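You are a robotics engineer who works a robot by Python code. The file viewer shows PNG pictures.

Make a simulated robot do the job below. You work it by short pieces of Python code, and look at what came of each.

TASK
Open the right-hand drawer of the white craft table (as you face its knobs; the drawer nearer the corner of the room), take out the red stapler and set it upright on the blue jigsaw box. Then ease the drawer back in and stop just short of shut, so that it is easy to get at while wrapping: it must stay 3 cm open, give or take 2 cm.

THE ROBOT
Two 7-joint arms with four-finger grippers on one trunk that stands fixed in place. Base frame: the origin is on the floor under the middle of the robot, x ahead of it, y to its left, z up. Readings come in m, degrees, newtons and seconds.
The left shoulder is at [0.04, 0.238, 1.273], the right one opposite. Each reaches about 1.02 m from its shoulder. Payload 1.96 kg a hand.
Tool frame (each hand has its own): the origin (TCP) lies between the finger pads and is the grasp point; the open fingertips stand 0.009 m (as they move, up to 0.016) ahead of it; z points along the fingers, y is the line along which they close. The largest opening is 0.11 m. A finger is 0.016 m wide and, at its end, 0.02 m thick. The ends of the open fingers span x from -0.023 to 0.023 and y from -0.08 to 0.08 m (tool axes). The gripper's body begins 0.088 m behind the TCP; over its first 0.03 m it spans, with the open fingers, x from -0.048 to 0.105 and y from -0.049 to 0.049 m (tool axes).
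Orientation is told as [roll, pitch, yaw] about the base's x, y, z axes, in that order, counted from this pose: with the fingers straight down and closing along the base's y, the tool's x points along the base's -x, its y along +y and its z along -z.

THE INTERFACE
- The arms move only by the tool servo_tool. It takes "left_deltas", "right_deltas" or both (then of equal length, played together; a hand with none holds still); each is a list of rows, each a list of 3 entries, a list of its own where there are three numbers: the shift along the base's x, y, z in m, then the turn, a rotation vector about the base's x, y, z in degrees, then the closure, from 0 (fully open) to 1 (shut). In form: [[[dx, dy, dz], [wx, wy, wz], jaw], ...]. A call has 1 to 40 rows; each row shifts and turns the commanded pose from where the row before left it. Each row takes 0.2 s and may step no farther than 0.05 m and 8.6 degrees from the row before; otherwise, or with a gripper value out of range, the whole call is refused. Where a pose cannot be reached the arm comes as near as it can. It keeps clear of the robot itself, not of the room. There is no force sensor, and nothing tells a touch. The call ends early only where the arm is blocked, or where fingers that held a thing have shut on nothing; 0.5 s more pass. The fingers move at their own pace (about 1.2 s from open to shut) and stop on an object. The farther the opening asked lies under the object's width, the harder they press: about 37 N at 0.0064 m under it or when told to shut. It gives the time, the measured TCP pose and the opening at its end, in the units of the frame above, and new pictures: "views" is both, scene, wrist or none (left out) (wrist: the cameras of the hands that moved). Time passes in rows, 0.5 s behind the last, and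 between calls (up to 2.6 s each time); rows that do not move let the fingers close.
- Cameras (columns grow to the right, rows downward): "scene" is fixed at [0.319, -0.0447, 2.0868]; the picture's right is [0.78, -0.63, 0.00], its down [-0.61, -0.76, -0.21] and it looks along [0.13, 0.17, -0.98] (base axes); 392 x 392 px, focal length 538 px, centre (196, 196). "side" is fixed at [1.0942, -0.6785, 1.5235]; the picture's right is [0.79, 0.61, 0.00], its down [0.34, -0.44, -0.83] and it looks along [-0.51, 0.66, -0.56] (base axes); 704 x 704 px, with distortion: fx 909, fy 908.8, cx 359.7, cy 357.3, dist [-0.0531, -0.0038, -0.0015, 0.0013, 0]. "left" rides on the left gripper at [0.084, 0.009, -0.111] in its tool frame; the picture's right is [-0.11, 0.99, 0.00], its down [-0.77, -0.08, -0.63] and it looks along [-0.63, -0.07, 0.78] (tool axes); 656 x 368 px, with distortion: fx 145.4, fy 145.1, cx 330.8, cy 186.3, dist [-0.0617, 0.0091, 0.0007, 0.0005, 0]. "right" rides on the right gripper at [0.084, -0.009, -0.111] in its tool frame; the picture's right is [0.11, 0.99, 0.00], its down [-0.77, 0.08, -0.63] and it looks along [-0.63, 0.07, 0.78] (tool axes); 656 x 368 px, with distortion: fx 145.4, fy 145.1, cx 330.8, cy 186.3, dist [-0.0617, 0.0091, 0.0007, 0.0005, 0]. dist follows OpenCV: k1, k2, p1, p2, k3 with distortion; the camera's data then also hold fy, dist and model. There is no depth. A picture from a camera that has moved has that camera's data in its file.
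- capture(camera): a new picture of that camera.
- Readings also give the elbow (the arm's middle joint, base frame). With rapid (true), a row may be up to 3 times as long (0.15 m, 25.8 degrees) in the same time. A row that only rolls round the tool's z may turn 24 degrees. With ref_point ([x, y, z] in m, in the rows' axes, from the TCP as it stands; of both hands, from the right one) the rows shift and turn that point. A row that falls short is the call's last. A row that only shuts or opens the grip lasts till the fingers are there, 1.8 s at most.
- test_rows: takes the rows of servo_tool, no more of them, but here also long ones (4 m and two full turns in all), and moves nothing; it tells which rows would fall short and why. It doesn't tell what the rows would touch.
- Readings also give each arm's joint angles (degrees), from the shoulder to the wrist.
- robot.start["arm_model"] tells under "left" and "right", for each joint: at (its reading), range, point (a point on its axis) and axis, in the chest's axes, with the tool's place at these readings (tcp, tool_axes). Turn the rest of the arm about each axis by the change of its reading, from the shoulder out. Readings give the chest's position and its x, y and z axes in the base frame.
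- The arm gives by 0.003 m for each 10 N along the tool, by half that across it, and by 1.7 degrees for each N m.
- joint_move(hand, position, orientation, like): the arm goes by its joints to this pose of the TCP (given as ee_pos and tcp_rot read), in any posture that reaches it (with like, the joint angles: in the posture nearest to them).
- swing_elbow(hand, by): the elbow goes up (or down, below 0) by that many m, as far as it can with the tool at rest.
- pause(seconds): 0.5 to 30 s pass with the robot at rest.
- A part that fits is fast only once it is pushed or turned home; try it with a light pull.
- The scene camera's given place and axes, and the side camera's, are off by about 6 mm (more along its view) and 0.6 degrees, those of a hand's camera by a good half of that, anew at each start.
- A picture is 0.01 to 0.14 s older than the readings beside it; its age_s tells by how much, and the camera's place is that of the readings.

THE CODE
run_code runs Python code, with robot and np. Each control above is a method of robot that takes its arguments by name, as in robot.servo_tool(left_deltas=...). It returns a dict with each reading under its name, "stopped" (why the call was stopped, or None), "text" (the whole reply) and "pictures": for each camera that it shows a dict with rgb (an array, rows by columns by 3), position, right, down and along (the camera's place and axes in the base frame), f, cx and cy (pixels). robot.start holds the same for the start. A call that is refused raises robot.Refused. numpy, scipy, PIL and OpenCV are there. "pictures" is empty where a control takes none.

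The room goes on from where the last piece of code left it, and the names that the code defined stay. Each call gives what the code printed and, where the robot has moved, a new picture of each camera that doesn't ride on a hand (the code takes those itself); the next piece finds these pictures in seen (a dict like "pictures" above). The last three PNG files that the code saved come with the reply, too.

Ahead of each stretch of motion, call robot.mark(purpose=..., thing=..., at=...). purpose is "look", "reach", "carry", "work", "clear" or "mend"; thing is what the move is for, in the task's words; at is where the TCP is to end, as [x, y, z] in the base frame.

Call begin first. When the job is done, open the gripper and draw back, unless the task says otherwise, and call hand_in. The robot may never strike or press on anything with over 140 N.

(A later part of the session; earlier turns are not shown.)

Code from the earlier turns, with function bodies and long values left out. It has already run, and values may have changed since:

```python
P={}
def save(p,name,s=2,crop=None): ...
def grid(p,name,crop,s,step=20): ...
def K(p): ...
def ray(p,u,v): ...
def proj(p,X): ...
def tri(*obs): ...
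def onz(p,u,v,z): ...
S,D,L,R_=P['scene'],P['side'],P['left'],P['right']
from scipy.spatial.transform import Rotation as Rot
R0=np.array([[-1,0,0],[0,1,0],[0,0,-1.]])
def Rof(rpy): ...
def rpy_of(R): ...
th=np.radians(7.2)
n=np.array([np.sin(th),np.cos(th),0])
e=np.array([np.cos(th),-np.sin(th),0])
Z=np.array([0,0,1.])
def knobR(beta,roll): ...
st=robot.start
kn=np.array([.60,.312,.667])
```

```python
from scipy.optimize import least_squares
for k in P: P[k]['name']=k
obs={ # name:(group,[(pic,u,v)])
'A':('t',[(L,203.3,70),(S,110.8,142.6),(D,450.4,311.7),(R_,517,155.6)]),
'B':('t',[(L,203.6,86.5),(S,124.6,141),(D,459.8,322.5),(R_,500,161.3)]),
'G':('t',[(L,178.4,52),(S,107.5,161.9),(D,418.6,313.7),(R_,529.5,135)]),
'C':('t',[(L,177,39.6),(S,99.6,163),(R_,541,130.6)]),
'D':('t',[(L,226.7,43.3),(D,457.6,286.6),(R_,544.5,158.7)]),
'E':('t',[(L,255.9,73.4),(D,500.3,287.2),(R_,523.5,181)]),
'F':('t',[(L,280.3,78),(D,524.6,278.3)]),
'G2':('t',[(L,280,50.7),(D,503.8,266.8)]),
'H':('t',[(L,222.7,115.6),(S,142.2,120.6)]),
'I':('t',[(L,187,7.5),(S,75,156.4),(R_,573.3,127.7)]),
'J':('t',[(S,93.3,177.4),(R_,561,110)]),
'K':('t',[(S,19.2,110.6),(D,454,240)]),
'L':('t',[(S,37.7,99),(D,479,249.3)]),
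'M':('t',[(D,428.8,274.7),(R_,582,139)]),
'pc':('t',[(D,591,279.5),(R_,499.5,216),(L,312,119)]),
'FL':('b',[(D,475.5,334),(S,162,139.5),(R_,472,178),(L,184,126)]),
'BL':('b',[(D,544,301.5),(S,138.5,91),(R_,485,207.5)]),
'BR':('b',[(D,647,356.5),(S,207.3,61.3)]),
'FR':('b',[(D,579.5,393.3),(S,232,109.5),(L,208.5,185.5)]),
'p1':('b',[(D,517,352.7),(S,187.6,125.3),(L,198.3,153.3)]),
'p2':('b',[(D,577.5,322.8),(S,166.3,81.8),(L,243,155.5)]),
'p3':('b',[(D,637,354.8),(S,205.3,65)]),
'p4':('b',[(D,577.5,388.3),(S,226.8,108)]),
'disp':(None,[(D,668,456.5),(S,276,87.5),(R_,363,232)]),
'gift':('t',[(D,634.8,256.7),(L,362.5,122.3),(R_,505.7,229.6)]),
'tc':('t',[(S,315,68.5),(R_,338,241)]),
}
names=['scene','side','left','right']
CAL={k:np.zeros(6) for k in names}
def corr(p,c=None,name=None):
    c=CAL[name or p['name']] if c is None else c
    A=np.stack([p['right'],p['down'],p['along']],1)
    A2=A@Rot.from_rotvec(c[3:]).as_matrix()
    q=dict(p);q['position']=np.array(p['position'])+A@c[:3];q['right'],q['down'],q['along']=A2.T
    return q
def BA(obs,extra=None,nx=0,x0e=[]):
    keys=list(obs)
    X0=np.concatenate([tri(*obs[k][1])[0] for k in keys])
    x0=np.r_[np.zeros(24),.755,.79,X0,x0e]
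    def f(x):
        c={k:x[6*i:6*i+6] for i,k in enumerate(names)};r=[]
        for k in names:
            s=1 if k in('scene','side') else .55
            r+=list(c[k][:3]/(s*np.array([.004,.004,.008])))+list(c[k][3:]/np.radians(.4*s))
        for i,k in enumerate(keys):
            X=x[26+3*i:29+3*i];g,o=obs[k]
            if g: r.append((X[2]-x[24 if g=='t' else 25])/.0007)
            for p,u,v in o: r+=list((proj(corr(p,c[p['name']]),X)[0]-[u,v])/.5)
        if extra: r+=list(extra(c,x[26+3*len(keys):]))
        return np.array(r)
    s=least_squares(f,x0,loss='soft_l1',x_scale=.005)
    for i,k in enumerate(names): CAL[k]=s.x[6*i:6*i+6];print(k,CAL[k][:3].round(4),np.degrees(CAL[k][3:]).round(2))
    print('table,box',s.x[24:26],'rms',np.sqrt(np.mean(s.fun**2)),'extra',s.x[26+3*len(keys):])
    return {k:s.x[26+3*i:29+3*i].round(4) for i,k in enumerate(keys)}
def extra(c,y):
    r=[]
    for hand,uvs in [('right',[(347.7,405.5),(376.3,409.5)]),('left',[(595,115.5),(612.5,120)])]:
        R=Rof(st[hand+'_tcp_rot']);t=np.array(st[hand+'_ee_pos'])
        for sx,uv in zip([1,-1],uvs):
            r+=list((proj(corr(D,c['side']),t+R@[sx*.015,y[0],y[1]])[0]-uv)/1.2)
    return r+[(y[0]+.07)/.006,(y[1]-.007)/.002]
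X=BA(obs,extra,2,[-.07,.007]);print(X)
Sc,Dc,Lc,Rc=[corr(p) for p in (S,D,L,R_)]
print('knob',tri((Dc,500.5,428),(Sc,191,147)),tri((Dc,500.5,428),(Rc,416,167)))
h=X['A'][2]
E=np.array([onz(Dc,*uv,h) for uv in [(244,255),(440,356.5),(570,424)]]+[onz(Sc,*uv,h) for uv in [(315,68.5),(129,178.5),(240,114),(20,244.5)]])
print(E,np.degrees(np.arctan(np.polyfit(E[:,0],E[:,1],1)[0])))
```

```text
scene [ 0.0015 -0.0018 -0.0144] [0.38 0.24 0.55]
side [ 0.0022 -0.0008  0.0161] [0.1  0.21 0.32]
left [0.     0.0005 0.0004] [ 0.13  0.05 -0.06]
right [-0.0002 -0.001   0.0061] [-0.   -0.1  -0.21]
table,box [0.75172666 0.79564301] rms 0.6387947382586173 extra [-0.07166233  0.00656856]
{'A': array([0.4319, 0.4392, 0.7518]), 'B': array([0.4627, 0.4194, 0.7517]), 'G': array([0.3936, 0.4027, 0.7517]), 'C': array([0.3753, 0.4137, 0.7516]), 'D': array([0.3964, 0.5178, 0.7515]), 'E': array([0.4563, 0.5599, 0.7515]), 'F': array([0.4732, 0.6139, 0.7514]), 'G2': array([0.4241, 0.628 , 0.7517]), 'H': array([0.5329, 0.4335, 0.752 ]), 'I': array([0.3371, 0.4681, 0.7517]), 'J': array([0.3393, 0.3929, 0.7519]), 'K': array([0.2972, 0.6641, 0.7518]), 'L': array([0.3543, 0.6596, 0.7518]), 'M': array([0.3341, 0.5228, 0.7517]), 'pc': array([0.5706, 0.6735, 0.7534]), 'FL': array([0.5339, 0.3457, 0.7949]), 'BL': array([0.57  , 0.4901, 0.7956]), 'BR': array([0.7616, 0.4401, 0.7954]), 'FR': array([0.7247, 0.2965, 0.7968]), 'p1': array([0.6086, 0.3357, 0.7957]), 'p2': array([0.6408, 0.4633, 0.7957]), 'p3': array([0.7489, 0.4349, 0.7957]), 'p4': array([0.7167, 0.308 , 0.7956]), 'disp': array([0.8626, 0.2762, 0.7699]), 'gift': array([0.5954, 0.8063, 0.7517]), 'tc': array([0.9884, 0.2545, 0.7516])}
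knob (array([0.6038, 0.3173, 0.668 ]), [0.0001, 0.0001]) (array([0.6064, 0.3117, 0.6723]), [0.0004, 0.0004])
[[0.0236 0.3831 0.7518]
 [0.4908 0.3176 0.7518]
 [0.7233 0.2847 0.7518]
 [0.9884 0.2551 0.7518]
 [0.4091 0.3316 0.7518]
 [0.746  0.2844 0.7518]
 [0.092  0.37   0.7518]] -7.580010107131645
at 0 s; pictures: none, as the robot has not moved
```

```python
th=np.radians(7.7); n=np.array([np.sin(th),np.cos(th),0]); e=np.array([np.cos(th),-np.sin(th),0])
kn=np.array([.605,.314,.670])
def onplane(p,u,v,N,X):
    o,r=ray(p,u,v);return o+r*((X-o)@N)/(r@N)
def T(X): return np.round([(X-kn)@e,(X-kn)@n,X[2]],4)
print('head',T(onz(Dc,500.5,428,.67)),'base',T(onz(Dc,509.5,421.2,.67)))
print('head2',T(onz(Dc,242.5,286,.67)),'base2',T(onz(Dc,251.3,282,.67)))
print('edge',[T(x) for x in E])
print('under',T(onplane(Dc,440,371.5,n,E[1])))
F=onz(Dc,509.5,421.2,.67)
print('drawer right gap',T(onplane(Dc,683,538.5,n,F)),T(onplane(Dc,691,506,n,F)),'mid gap',T(onplane(Dc,363.3,360,n,F)), T(onplane(Rc,520.5,82,n,F)),T(onplane(Rc,513,88,n,F)))
# averaged picture
def avg(c,N=6):
    ps=[robot.capture(camera=c)['pictures'][c] for _ in range(N)]
    p=dict(ps[-1]);p['rgb']=np.mean([q['rgb'] for q in ps],0);p['name']=c;return p
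grid(D,'a.png',(480,405,530,450),20,5)
for roll in [0,10,15,20,25,30,35,40]:
  out=[]
  for beta in [28,31,34,37,40,44]:
    R=knobR(beta,roll)
    w=Rot.from_matrix(R@Rof(st['right_tcp_rot']).T).as_rotvec(degrees=True)
    g=kn-n*.003
    rows=[[list(g-n*.08-np.array(st['right_ee_pos'])),list(w),.4],[list(n*.08),[0,0,0],.4]]
    t=robot.test_rows(right_deltas=rows)['text']
    out.append((beta,'ok' if 'every' in t else t.split('short by ')[1][:6]))
  print(roll,out)
```

```text
head [-1.0e-04  1.0e-03  6.7e-01] base [-6.00e-04  2.39e-02  6.70e-01]
head2 [-0.6157  0.0038  0.67  ] base2 [-0.6159  0.0256  0.67  ]
edge [array([-0.5854, -0.0094,  0.7518]), array([-0.1137, -0.0117,  0.7518]), array([ 0.1212, -0.0132,  0.7518]), array([ 0.3878, -0.007 ,  0.7518]), array([-0.1965, -0.0088,  0.7518]), array([ 0.1437, -0.0104,  0.7518]), array([-0.5159, -0.0132,  0.7518])]
under [-0.112  -0.0117  0.725 ]
drawer right gap [0.2975 0.0239 0.6306] [0.2962 0.0239 0.6895] mid gap [-0.3124  0.0239  0.6344] [-0.314   0.0239  0.6327] [-0.2974  0.0239  0.6333]
0 [(28, '0.055 '), (31, '0.046 '), (34, '0.045 '), (37, '0.039 '), (40, '0.039 '), (44, '0.037 ')]
10 [(28, '0.038 '), (31, '0.029 '), (34, '0.024 '), (37, '0.018 '), (40, '0.015 '), (44, '0.014 ')]
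15 [(28, '0.02 m'), (31, '0.024 '), (34, '0.016 '), (37, '0.01 m'), (40, '0.006 '), (44, '0.004 ')]
20 [(28, '0.017 '), (31, '0.01 m'), (34, '0.008 '), (37, 'ok'), (40, 'ok'), (44, 'ok')]
25 [(28, '0.008 '), (31, '0.005 '), (34, 'ok'), (37, 'ok'), (40, 'ok'), (44, 'ok')]
30 [(28, '0.005 '), (31, 'ok'), (34, 'ok'), (37, 'ok'), (40, 'ok'), (44, 'ok')]
35 [(28, '0.007 '), (31, 'ok'), (34, 'ok'), (37, 'ok'), (40, 'ok'), (44, 'ok')]
40 [(28, '0.012 '), (31, 'ok'), (34, 'ok'), (37, 'ok'), (40, 'ok'), (44, 'ok')]
at 0 s; pictures: scene, side, a.png
```

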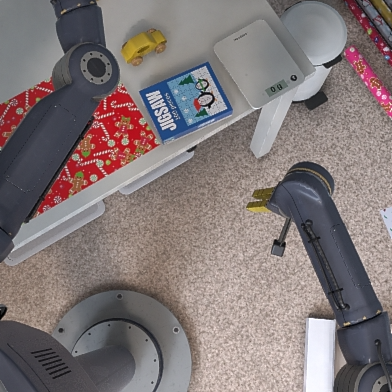

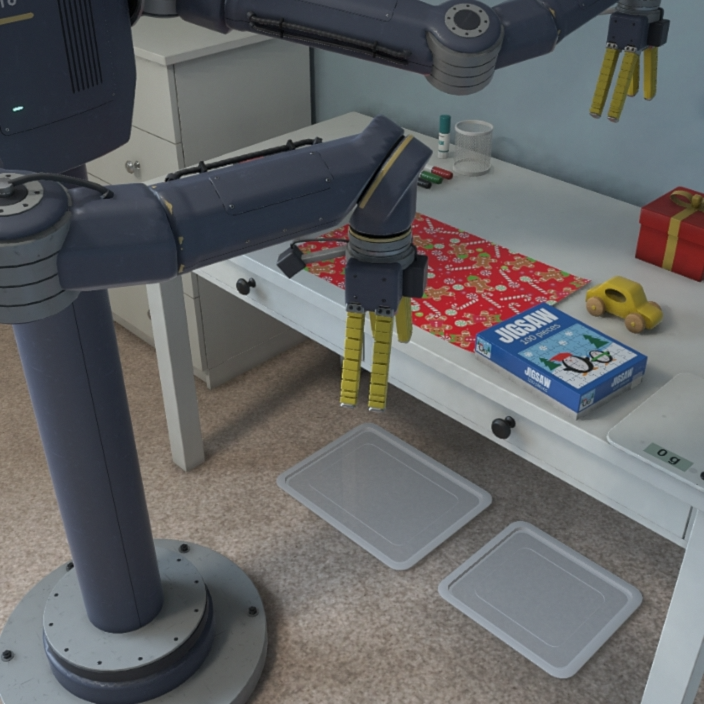

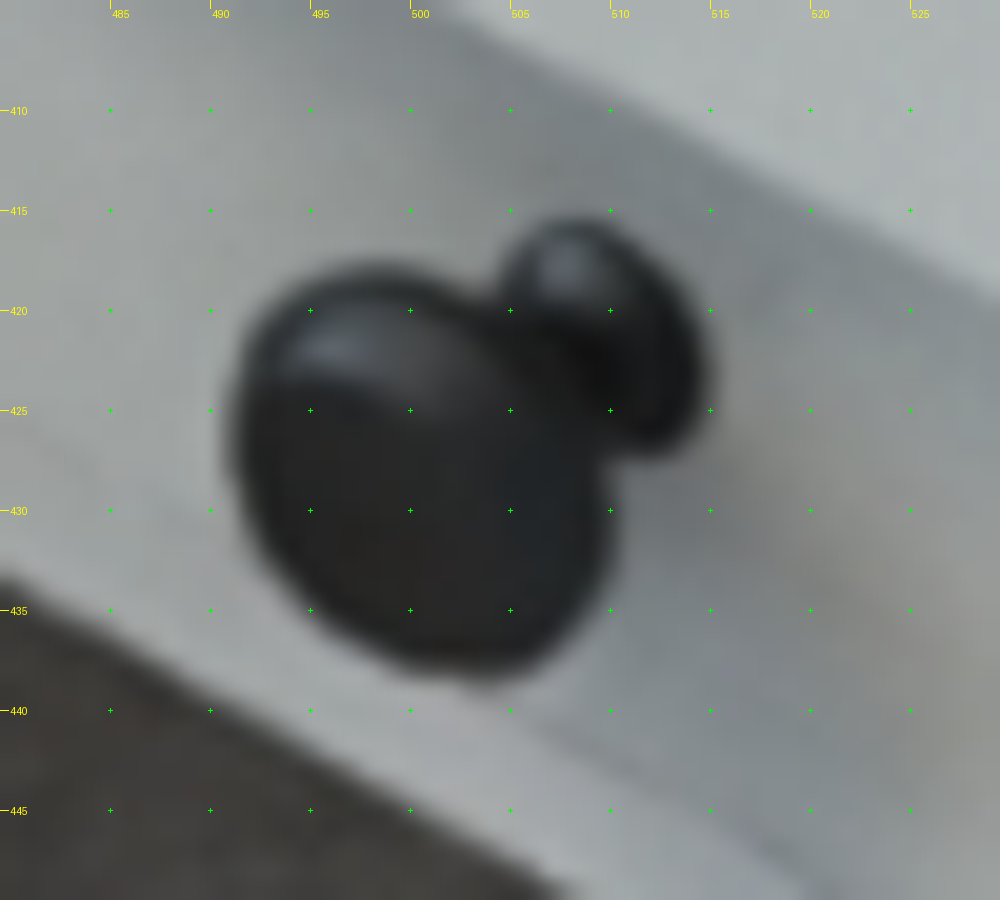

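```python
cur=dict(st)
JAW={'left':0.,'right':0.}
def pose(hand): return np.array(cur[hand+'_ee_pos']),Rof(cur[hand+'_tcp_rot'])
def plan(hand,pts,R1=None,jaw=None,v=.04,w=7.,N=None,rot_end=1.,jaw_span=(0,1),start=None):
    """smooth path through control points (corners rounded), eased in and out"""
    p0,Ra=start or pose(hand); R1=Ra if R1 is None else R1
    Q=np.array([p0]+[np.array(q,float) for q in pts])
    for _ in range(4):
        if len(Q)>2:
            M=[Q[0]]
            for i in range(len(Q)-1):
                if i>0: M.append(.75*Q[i]+.25*Q[i+1])
                if i<len(Q)-2: M.append(.25*Q[i]+.75*Q[i+1])
            Q=np.array(M+[Q[-1]])
    s=np.r_[0,np.cumsum(np.linalg.norm(np.diff(Q,axis=0),axis=1))]
    rv=Rot.from_matrix(R1@Ra.T).as_rotvec(degrees=True)
    if N is None: N=int(max(3,np.ceil(max(s[-1]/v,np.linalg.norm(rv)/w/rot_end))+2))
    vel=np.minimum(1,np.minimum(np.arange(1,N+1),np.arange(N,0,-1))/3.)
    t=np.r_[0,np.cumsum(vel)/vel.sum()]
    Pp=np.stack([np.interp(t*s[-1],s,Q[:,i]) for i in range(3)],1)
    tr=np.minimum(1,t/rot_end)
    j0=JAW[hand];j1=j0 if jaw is None else jaw
    tj=np.clip((t-jaw_span[0])/(jaw_span[1]-jaw_span[0]),0,1)
    return [[(Pp[i+1]-Pp[i]).tolist(),(rv*(tr[i+1]-tr[i])).tolist(),float(np.clip(j0+(j1-j0)*tj[i+1],0,1))] for i in range(N)]
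def go(views='none',**kw):
    global cur
    r=robot.servo_tool(views=views,**{k+'_deltas':v for k,v in kw.items()})
    for k,v in kw.items(): JAW[k]=v[-1][2]
    cur.update(r)
    print('stopped',r['stopped'],'t',r['time_s'])
    for k in kw: print(k,r[k+'_ee_pos'],r[k+'_tcp_rot'],r[k+'_opening'],r[k+'_joint angles'],r[k+'_elbow'])
    return r
def cap(c):
    p=robot.capture(camera=c)['pictures'][c];p['name']=c;return p
RK=knobR(32,30)
pre=kn-n*.06
rows=plan('right',[kn-n*.15+Z*.03,pre],RK,jaw=1-.05/.11,rot_end=.9,jaw_span=(0,.8))
print(len(rows),robot.test_rows(right_deltas=rows+[[list(n*.058),[0,0,0],.55]])['text'])
robot.mark(purpose='reach',thing='knob of the right-hand drawer',at=pre.tolist())
go(right=rows)
R1=cap('right');D1=cap('side');S1=cap('scene');pose1=pose('right')
save(R1,'a.png',2);grid(R1,'b.png',(270,110,400,230),8,10);grid(D1,'c.png',(400,360,560,500),6,10)
print(proj(corr(R1),[kn,pose1[0]]))
```

```text
18 every row is in reach
stopped None t 4.1
right [0.5989, 0.2518, 0.6695] [-47.8, -47.2, 121.3] 0.0512 [46.1, -4.9, -97.4, 44.4, 19.0, 5.7, -0.4] [0.3532, -0.1665, 0.9663]
[[328.35003314 177.87504643]
 [329.24303079 180.86727715]]
at 4 s; pictures: scene, side, a.png, b.png, c.png
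```

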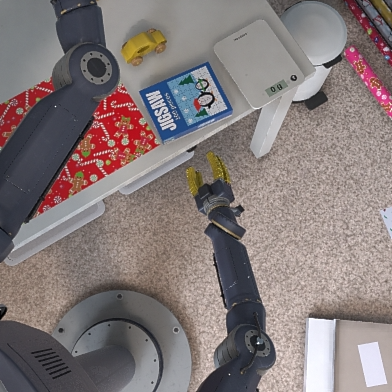

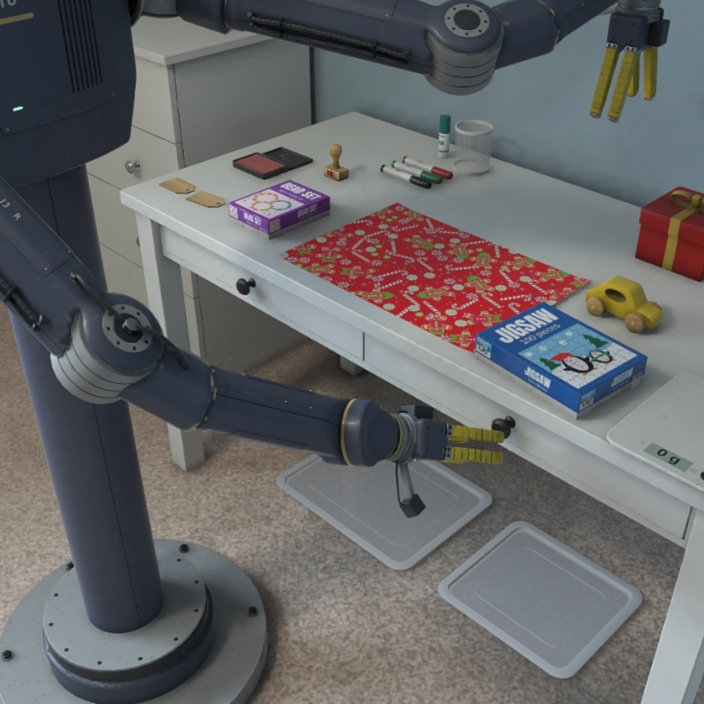

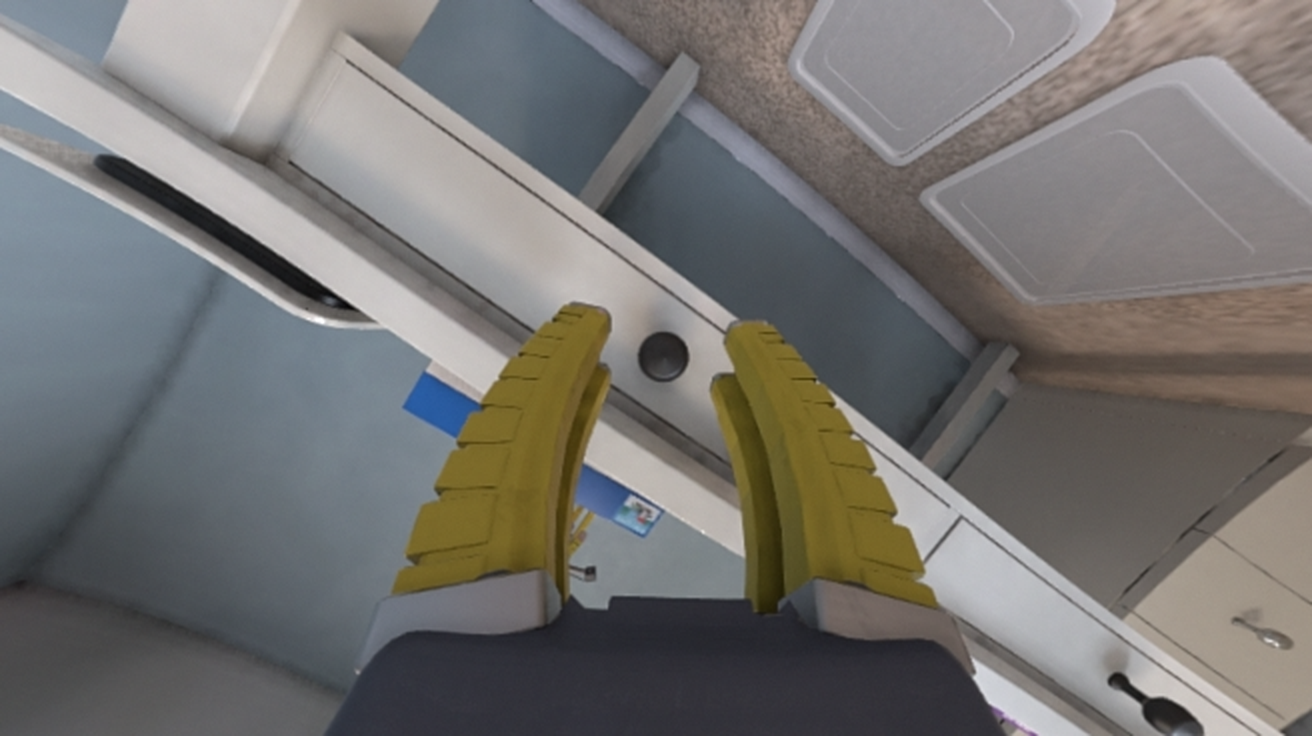

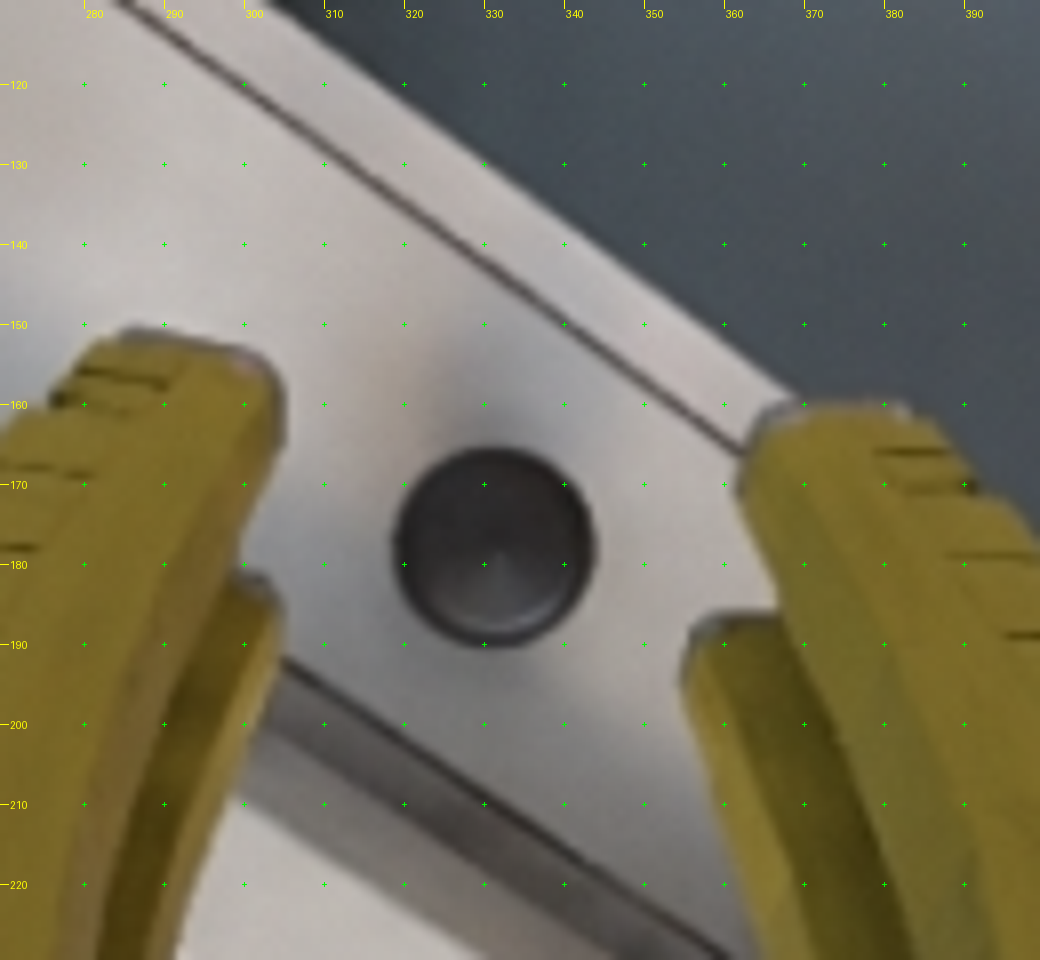

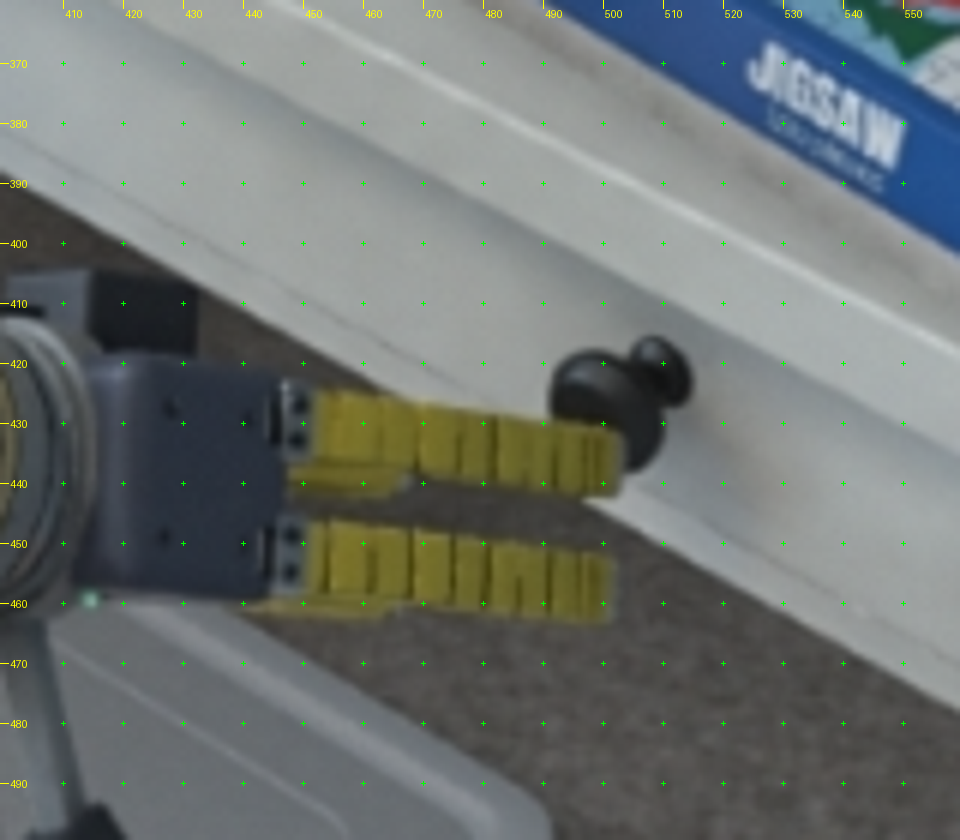

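```python
obs['knob']=(None,[(D,500.6,428.2),(R1,331.2,177.9)])
obs['knob2']=(None,[(D,242.5,286),(R1,585.5,359)])
obs['dBR']=(None,[(D,683,538.5),(R1,172,28.5)])
obs['dmid']=(None,[(D,363.3,360.5),(R1,480,258),(R_,520.5,82)])
obs['FL'][1].append((R1,321.3,267.7)); obs['FR'][1].append((R1,201,203))
def extra2(c,y):
    r=extra(c,y[:2])
    t,R=pose1
    for sx,uv in zip([-1,1],[(503,436.5),(501.8,457.5)]):
        r+=list((proj(corr(D,c['side']),t+R@[sx*.015,y[2],y[3]])[0]-uv)/1.)
    r+=[(y[2]+.042)/.003,(y[3]-.014)/.002]
    q=corr(R1,c['right'])
    for X_,uv in [([.016,-.0256,y[4]],(305.2,161)),([.016,.0256,y[4]],(361.6,168)),([-.014,-.0256,y[4]],(304.8,188)),([-.014,.0256,y[4]],(354.5,193.5))]:
        d=proj(q,t+R@X_)[0]-uv; r+=[d[0]/.7,d[1]/2]
    return r+[(y[4]-.011)/.003]
X=BA(obs,extra2,5,[-.07,.007,-.042,.014,.011])
print({k:(X[k],T(X[k])) for k in ['knob','knob2','dBR','dmid','FL','FR','BL','BR']})
print('diam',25.5/145.3*np.linalg.norm(X['knob']-corr(R1)['position']),22/909*np.linalg.norm(X['knob']-corr(D)['position']))
d=X['dBR']-X['dmid'];print(np.degrees(np.arctan2(d[1],d[0])));d=X['knob']-X['knob2'];print(np.degrees(np.arctan2(d[1],d[0])))
Sc,Dc=corr(S),corr(D);h=X['A'][2]
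E=np.array([onz(Dc,*uv,h) for uv in [(244,255),(440,356.5),(570,424)]]+[onz(Sc,*uv,h) for uv in [(315,68.5),(129,178.5),(240,114),(20,244.5)]])
print([T(x) for x in E]); print('under',T(onplane(corr(R1),298.5,209.5,n,E[1])),'drawer top',T(onplane(corr(R1),330,208.7,n,X['dBR'])),'bottom',T(onplane(corr(R1),330,142.7,n,X['dBR'])))
print(T(pose1[0]),Rot.from_matrix(RK@pose1[1].T).as_rotvec(degrees=True))
```

```text
scene [ 0.002  -0.0015 -0.0154] [0.31 0.35 0.36]
side [ 0.0029 -0.0009  0.0099] [-0.04  0.1   0.22]
left [-0.0017  0.0001  0.0015] [ 0.14  0.02 -0.19]
right [-0.0023 -0.0035  0.0072] [-0.05 -0.1  -0.24]
table,box [0.74981958 0.79429771] rms 0.6467558362283222 extra [-0.07519938  0.00709014 -0.04085194  0.01370942  0.00851199]
{'knob': (array([0.6052, 0.3134, 0.6669]), array([ 3.000e-04, -6.000e-04,  6.669e-01])), 'knob2': (array([-0.0059,  0.3954,  0.6668]), array([-0.6163, -0.0012,  0.6668])), 'dBR': (array([0.9045, 0.2988, 0.6258]), array([0.2988, 0.0251, 0.6258])), 'dmid': (array([0.296 , 0.3797, 0.6278]), array([-0.315 ,  0.0237,  0.6278])), 'FL': (array([0.5348, 0.3419, 0.7941]), array([-0.0733,  0.0182,  0.7941])), 'FR': (array([0.7263, 0.294 , 0.7949]), array([ 0.1229, -0.0036,  0.7949])), 'BL': (array([0.5704, 0.4871, 0.7941]), array([-0.0575,  0.1669,  0.7941])), 'BR': (array([0.7626, 0.4379, 0.7941]), array([0.1396, 0.1439, 0.7941]))}
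diam 0.03392489473353345 0.03361018645948482
-7.573055604302813
-7.64254079917889
[array([-0.5847, -0.0146,  0.7499]), array([-0.1127, -0.0147,  0.7499]), array([ 0.1225, -0.0151,  0.7499]), array([ 0.3903, -0.0083,  0.7499]), array([-0.1952, -0.0122,  0.7499]), array([ 0.1456, -0.0126,  0.7499]), array([-0.515 , -0.0177,  0.7499])]
under [ 0.0117 -0.0147  0.7229] drawer top [-0.0286  0.0251  0.7078] bottom [0.0293 0.0251 0.6267]
[ 0.0023 -0.0625  0.6695] [-0.07123922  0.23239381 -0.07949208]
at 4 s; pictures: none, as the robot has not moved
```

```python
th=np.radians(7.6); n=np.array([np.sin(th),np.cos(th),0]); e=np.array([np.cos(th),-np.sin(th),0])
kn=X['knob'].copy()
t,R=pose1
prof=np.array([R.T@(onplane(corr(R1),u/2,v/2,R[:,0],t+R[:,0]*.023)-t) for u,v in [(566,305),(520,352),(483,402),(440,462),(406,552),(770,322),(815,375),(845,418),(888,490),(920,556)]])
print(prof.round(4))
for beta,roll in [(32,30),(33,27),(34,25),(36,22),(37,20)]:
  Rk=knobR(beta,roll)
  for op in [.051,.044,.03]:
    zz=np.linspace(-.08,.012,200);yy=np.interp(zz,prof[4::-1,2],prof[4::-1,1])+(.0512-op)/2*(zz+.088)/.1
    pts=np.stack([np.full(200,-.023),yy,zz],1)@Rk.T+kn-n*.004
    a=(pts-kn)@n+.0145;b=pts[:,2]-.723
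    print(beta,roll,op,'clear',np.min(np.hypot(np.minimum(a,0),np.minimum(b,0))).round(4),end=' | ')
  print(robot.test_rows(right_deltas=plan('right',[kn-n*.004],Rk,v=.012))['text'][:100])
```

```text
[[ 0.023  -0.0432  0.0067]
 [ 0.023  -0.049  -0.0281]
 [ 0.023  -0.0501 -0.051 ]
 [ 0.023  -0.051  -0.0694]
 [ 0.023  -0.047  -0.0871]
 [ 0.023   0.0452  0.0097]
 [ 0.023   0.0508 -0.0265]
 [ 0.023   0.052  -0.0465]
 [ 0.023   0.0516 -0.0696]
 [ 0.023   0.0498 -0.0843]]
32 30 0.051 clear 0.0022 | 32 30 0.044 clear 0.0031 | 32 30 0.03 clear 0.0048 | right hand would fall short: row 7 (row 7: the arm would meet the robot's body; short by 0.003 m and
33 27 0.051 clear 0.0029 | 33 27 0.044 clear 0.0037 | 33 27 0.03 clear 0.0052 | every row is in reach
34 25 0.051 clear 0.0033 | 34 25 0.044 clear 0.004 | 34 25 0.03 clear 0.0054 | every row is in reach
36 22 0.051 clear 0.0035 | 36 22 0.044 clear 0.0041 | 36 22 0.03 clear 0.0053 | every row is in reach
37 20 0.051 clear 0.0039 | 37 20 0.044 clear 0.0044 | 37 20 0.03 clear 0.0055 | every row is in reach
at 4 s; pictures: scene, side
```

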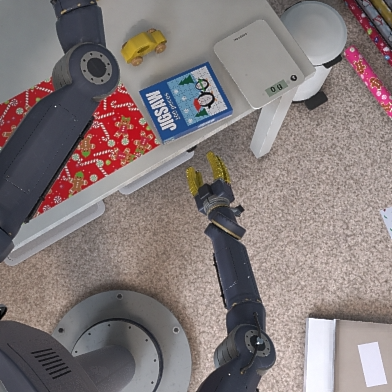

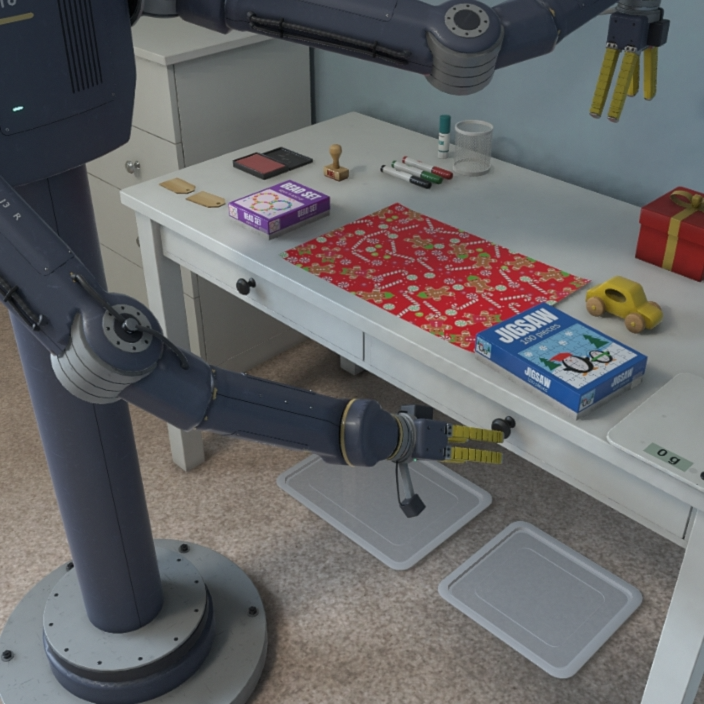

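```python
RK=knobR(33,27); g=kn-n*.003
rows=plan('right',[g-n*.025,g],RK,jaw=1-.045/.11,v=.013,jaw_span=(0,.3))
robot.mark(purpose='reach',thing='knob of the right-hand drawer',at=g.tolist())
go(right=rows)
R2=cap('right');D2=cap('side');pose2=pose('right')
print(T(pose2[0]),proj(corr(R2),[kn,pose2[0]]))
grid(R2,'b.png',(230,110,430,270),6,10);grid(D2,'c.png',(420,360,580,480),6,10)
```

```text
stopped None t 6.0
right [0.6043, 0.3092, 0.669] [-42.8, -48.4, 117.2] 0.0458 [48.9, -17.9, -111.7, 24.8, 21.1, 14.3, 11.3] [0.3383, -0.0718, 0.9903]
[-3.00e-04 -4.30e-03  6.69e-01] [[331.42486166 182.72947563]
 [330.79525647 185.28361323]]
at 6 s; pictures: scene, side, b.png, c.png
```

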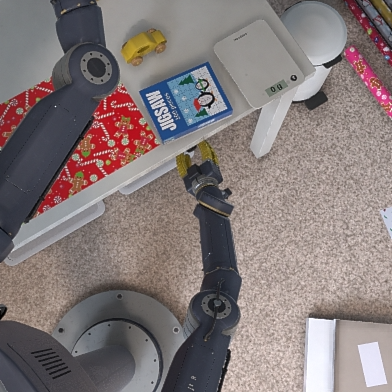

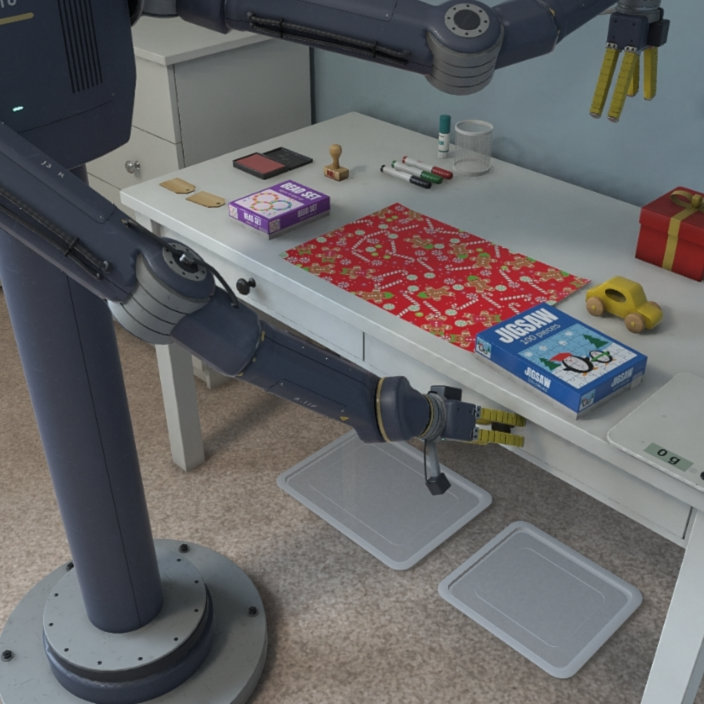

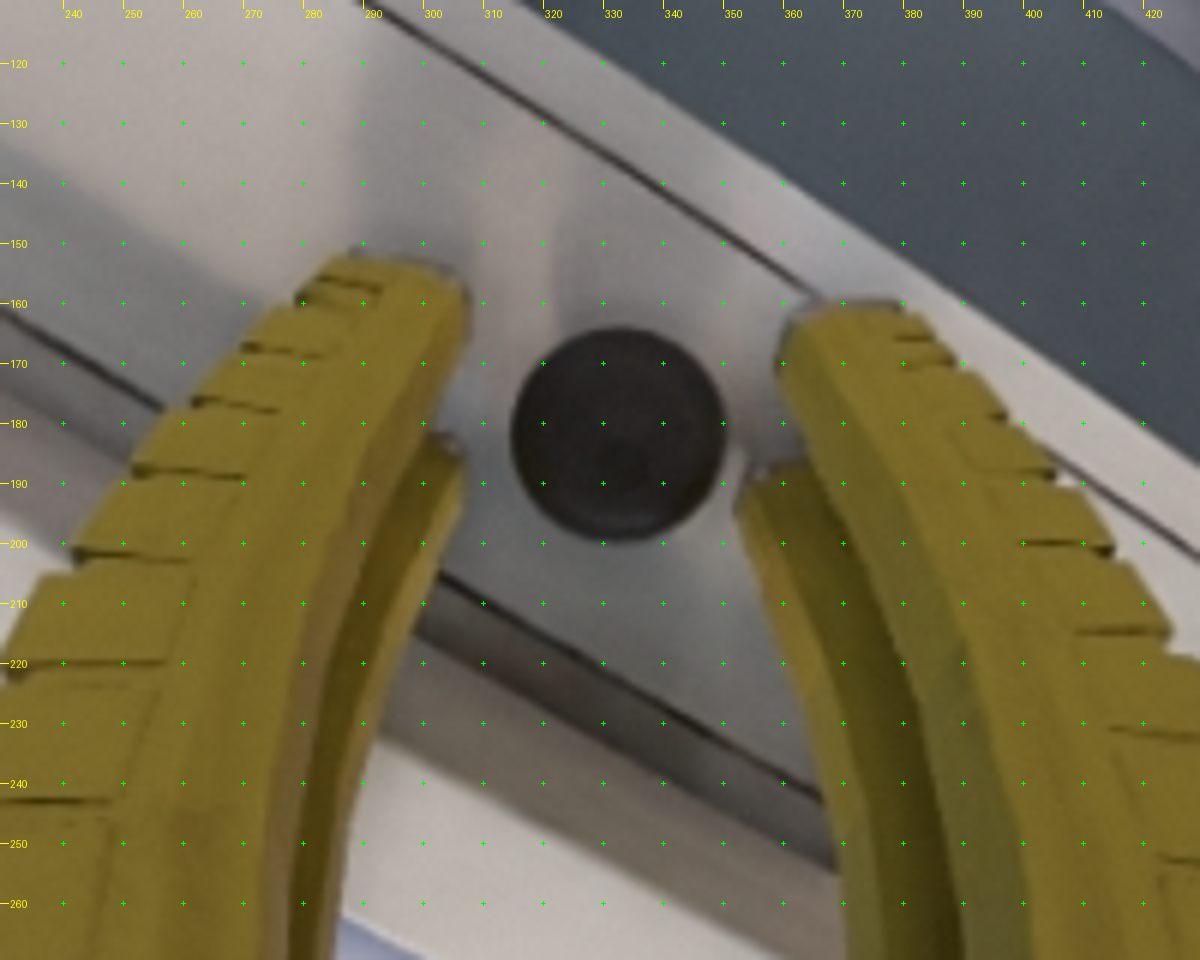

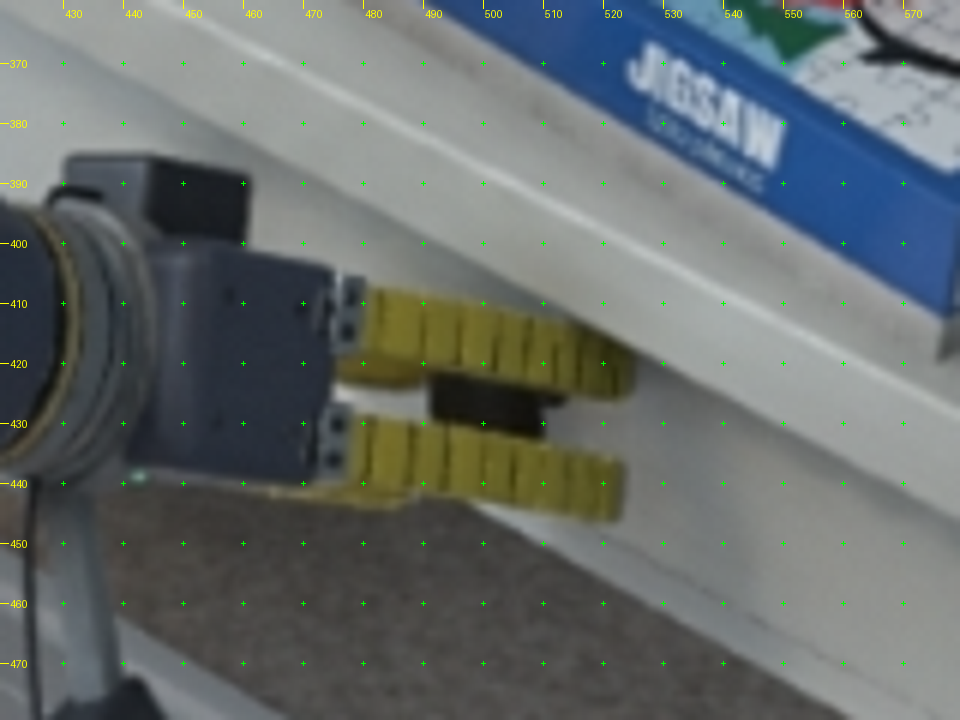

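```python
robot.mark(purpose='reach',thing='knob of the right-hand drawer',at=g.tolist())
go(right=[[(g-pose2[0]).tolist(),[0,0,0],.66],[[0,0,0],[0,0,0],1.]])
shut_tcp=pose('right')[0].copy();print(T(shut_tcp))
R3=cap('right')
if .02<cur['right_opening']<.036:
    tgt=shut_tcp-n*.20
    robot.mark(purpose='work',thing='right-hand drawer (pull open)',at=tgt.tolist())
    go(right=plan('right',[tgt],v=.018))
R4=cap('right');D4=cap('side');S4=cap('scene');L4=cap('left')
save(np.hstack([R3['rgb'][110:270,230:430],R4['rgb'][110:270,230:430]]),'a.png',3)
grid(S4,'b.png',(90,80,330,280),5);grid(D4,'c.png',(240,310,704,680),3)
```

```text
stopped None t 7.1
right [0.6015, 0.3087, 0.669] [-43.2, -48.4, 117.6] 0.0244 [48.9, -17.3, -111.0, 26.1, 21.1, 13.9, 10.6] [0.3414, -0.0761, 0.9925]
[-0.003  -0.0051  0.669 ]
stopped None t 10.3
right [0.5761, 0.1172, 0.6689] [-43.1, -48.5, 117.5] 0.0189 [46.2, 14.5, -96.9, 67.2, 18.1, 1.3, 3.1] [0.3506, -0.3178, 0.9694]
at 10 s; pictures: scene, side, a.png, b.png, c.png
```

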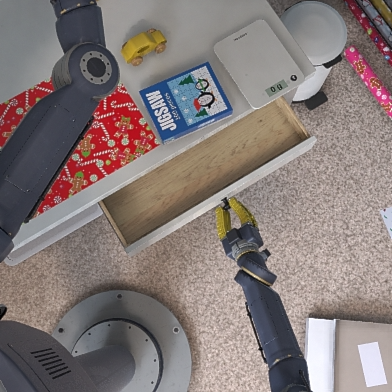

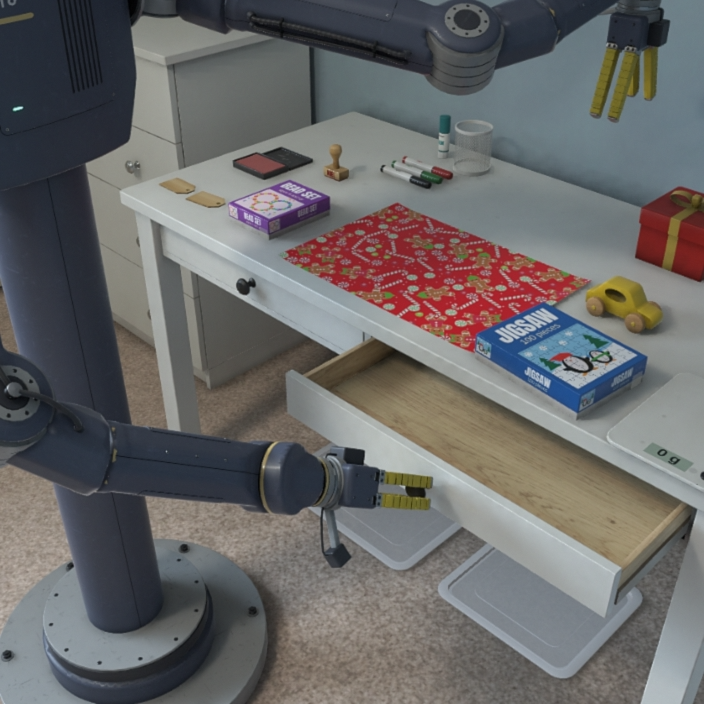

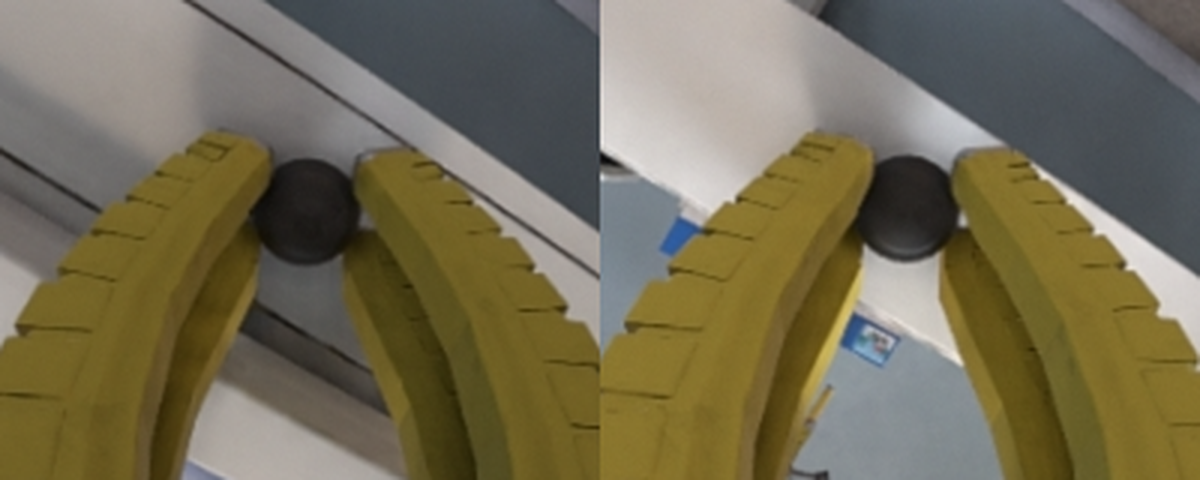

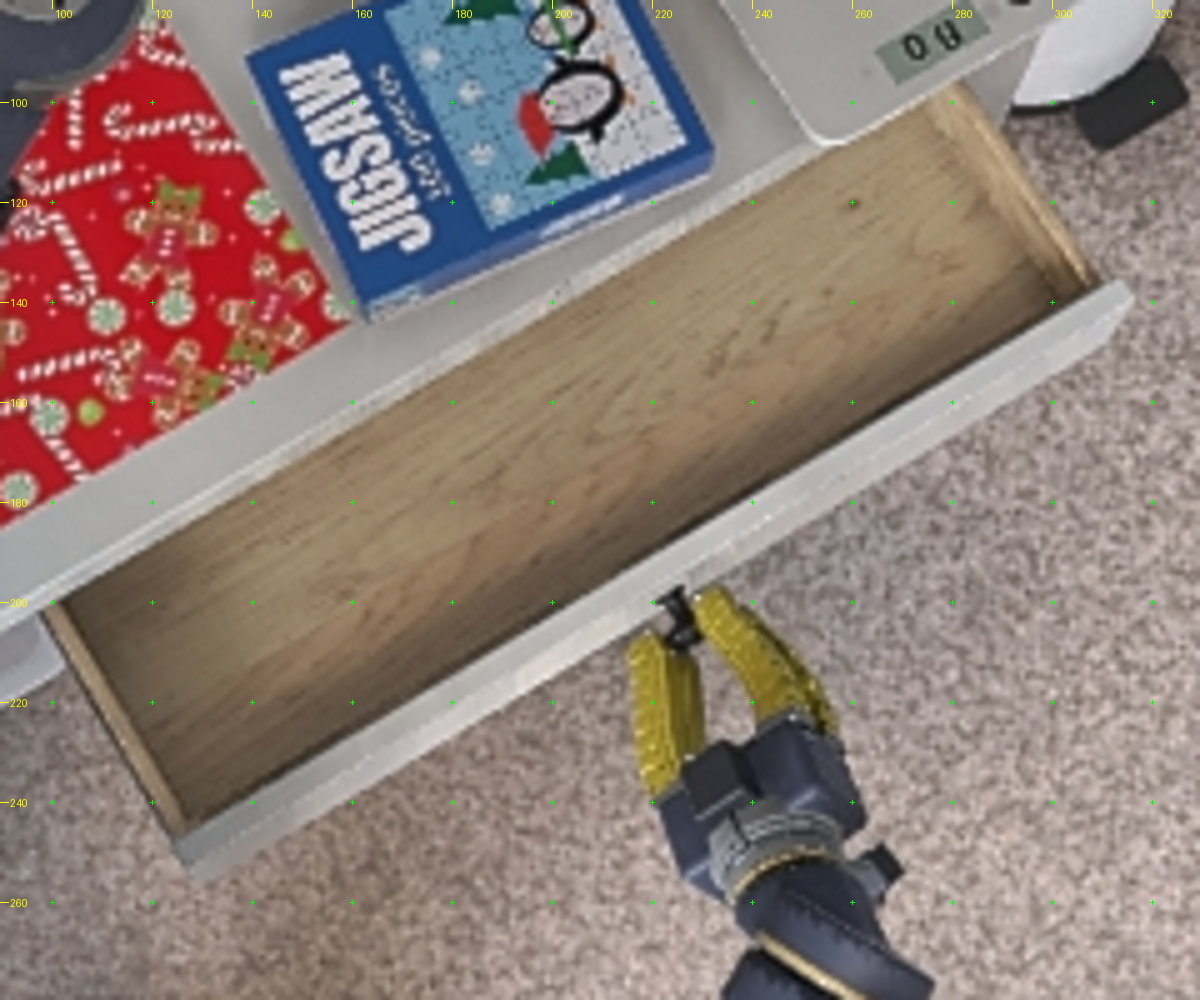

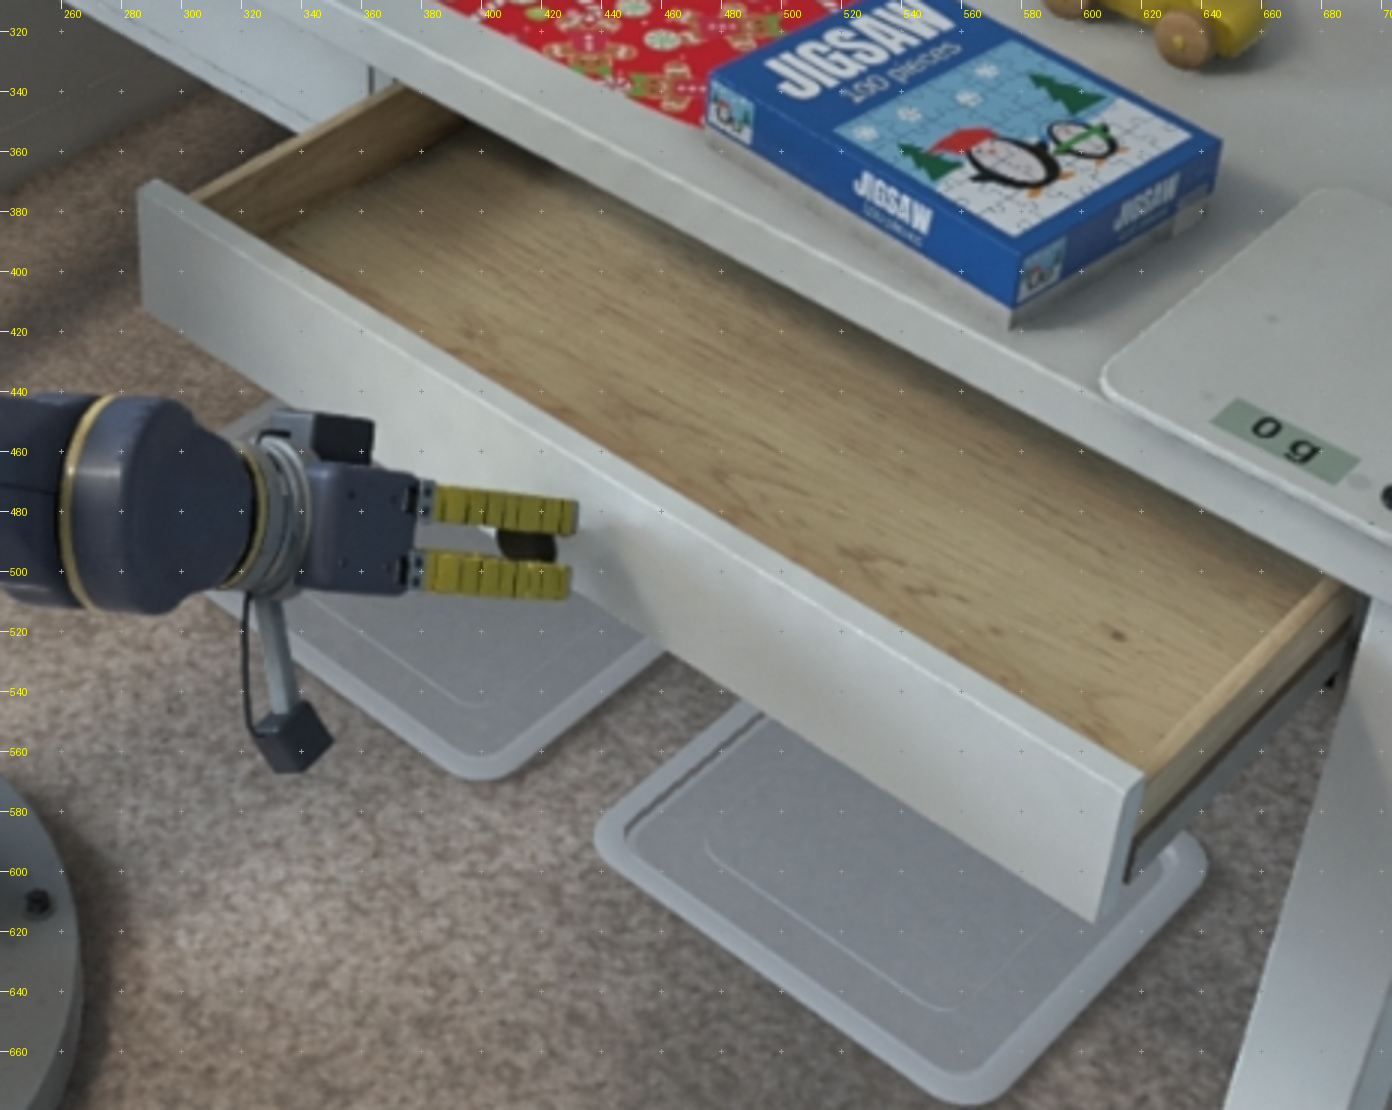

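```python
print('drawer corner',T(onz(corr(D4),605,617,.627)),T(onz(corr(D4),615.5,572,.707)),T(onz(corr(D4),285.5,374,.707)),'tcp',T(pose('right')[0]))
print('floor knot',tri((corr(D4),612.5,521.3),(corr(S4),260,120)))
tgt=pose('right')[0]-n*.12
robot.mark(purpose='work',thing='right-hand drawer (pull open)',at=tgt.tolist())
go(right=plan('right',[tgt],v=.013))
print(T(pose('right')[0]))
R5=cap('right');D5=cap('side');S5=cap('scene')
save(np.hstack([R4['rgb'][110:270,230:430],R5['rgb'][110:270,230:430]]),'a.png',3)
grid(S5,'b.png',(90,80,350,320),5);grid(D5,'c.png',(200,310,704,704),3)
```

```text
drawer corner [ 0.2969 -0.1673  0.627 ] [ 0.2968 -0.1667  0.707 ] [-0.2925 -0.1709  0.707 ] tcp [-0.0029 -0.1983  0.6689]
floor knot (array([0.8162, 0.2592, 0.6379]), [0.0004, 0.0004])
stopped None t 13.1
right [0.56, -0.0018, 0.6695] [-43.3, -48.4, 117.8] 0.0189 [45.8, 27.8, -97.5, 75.9, 15.5, 6.8, 1.2] [0.3305, -0.4164, 0.986]
[-0.0031 -0.3184  0.6695]
at 13 s; pictures: scene, side, a.png, b.png, c.png
```

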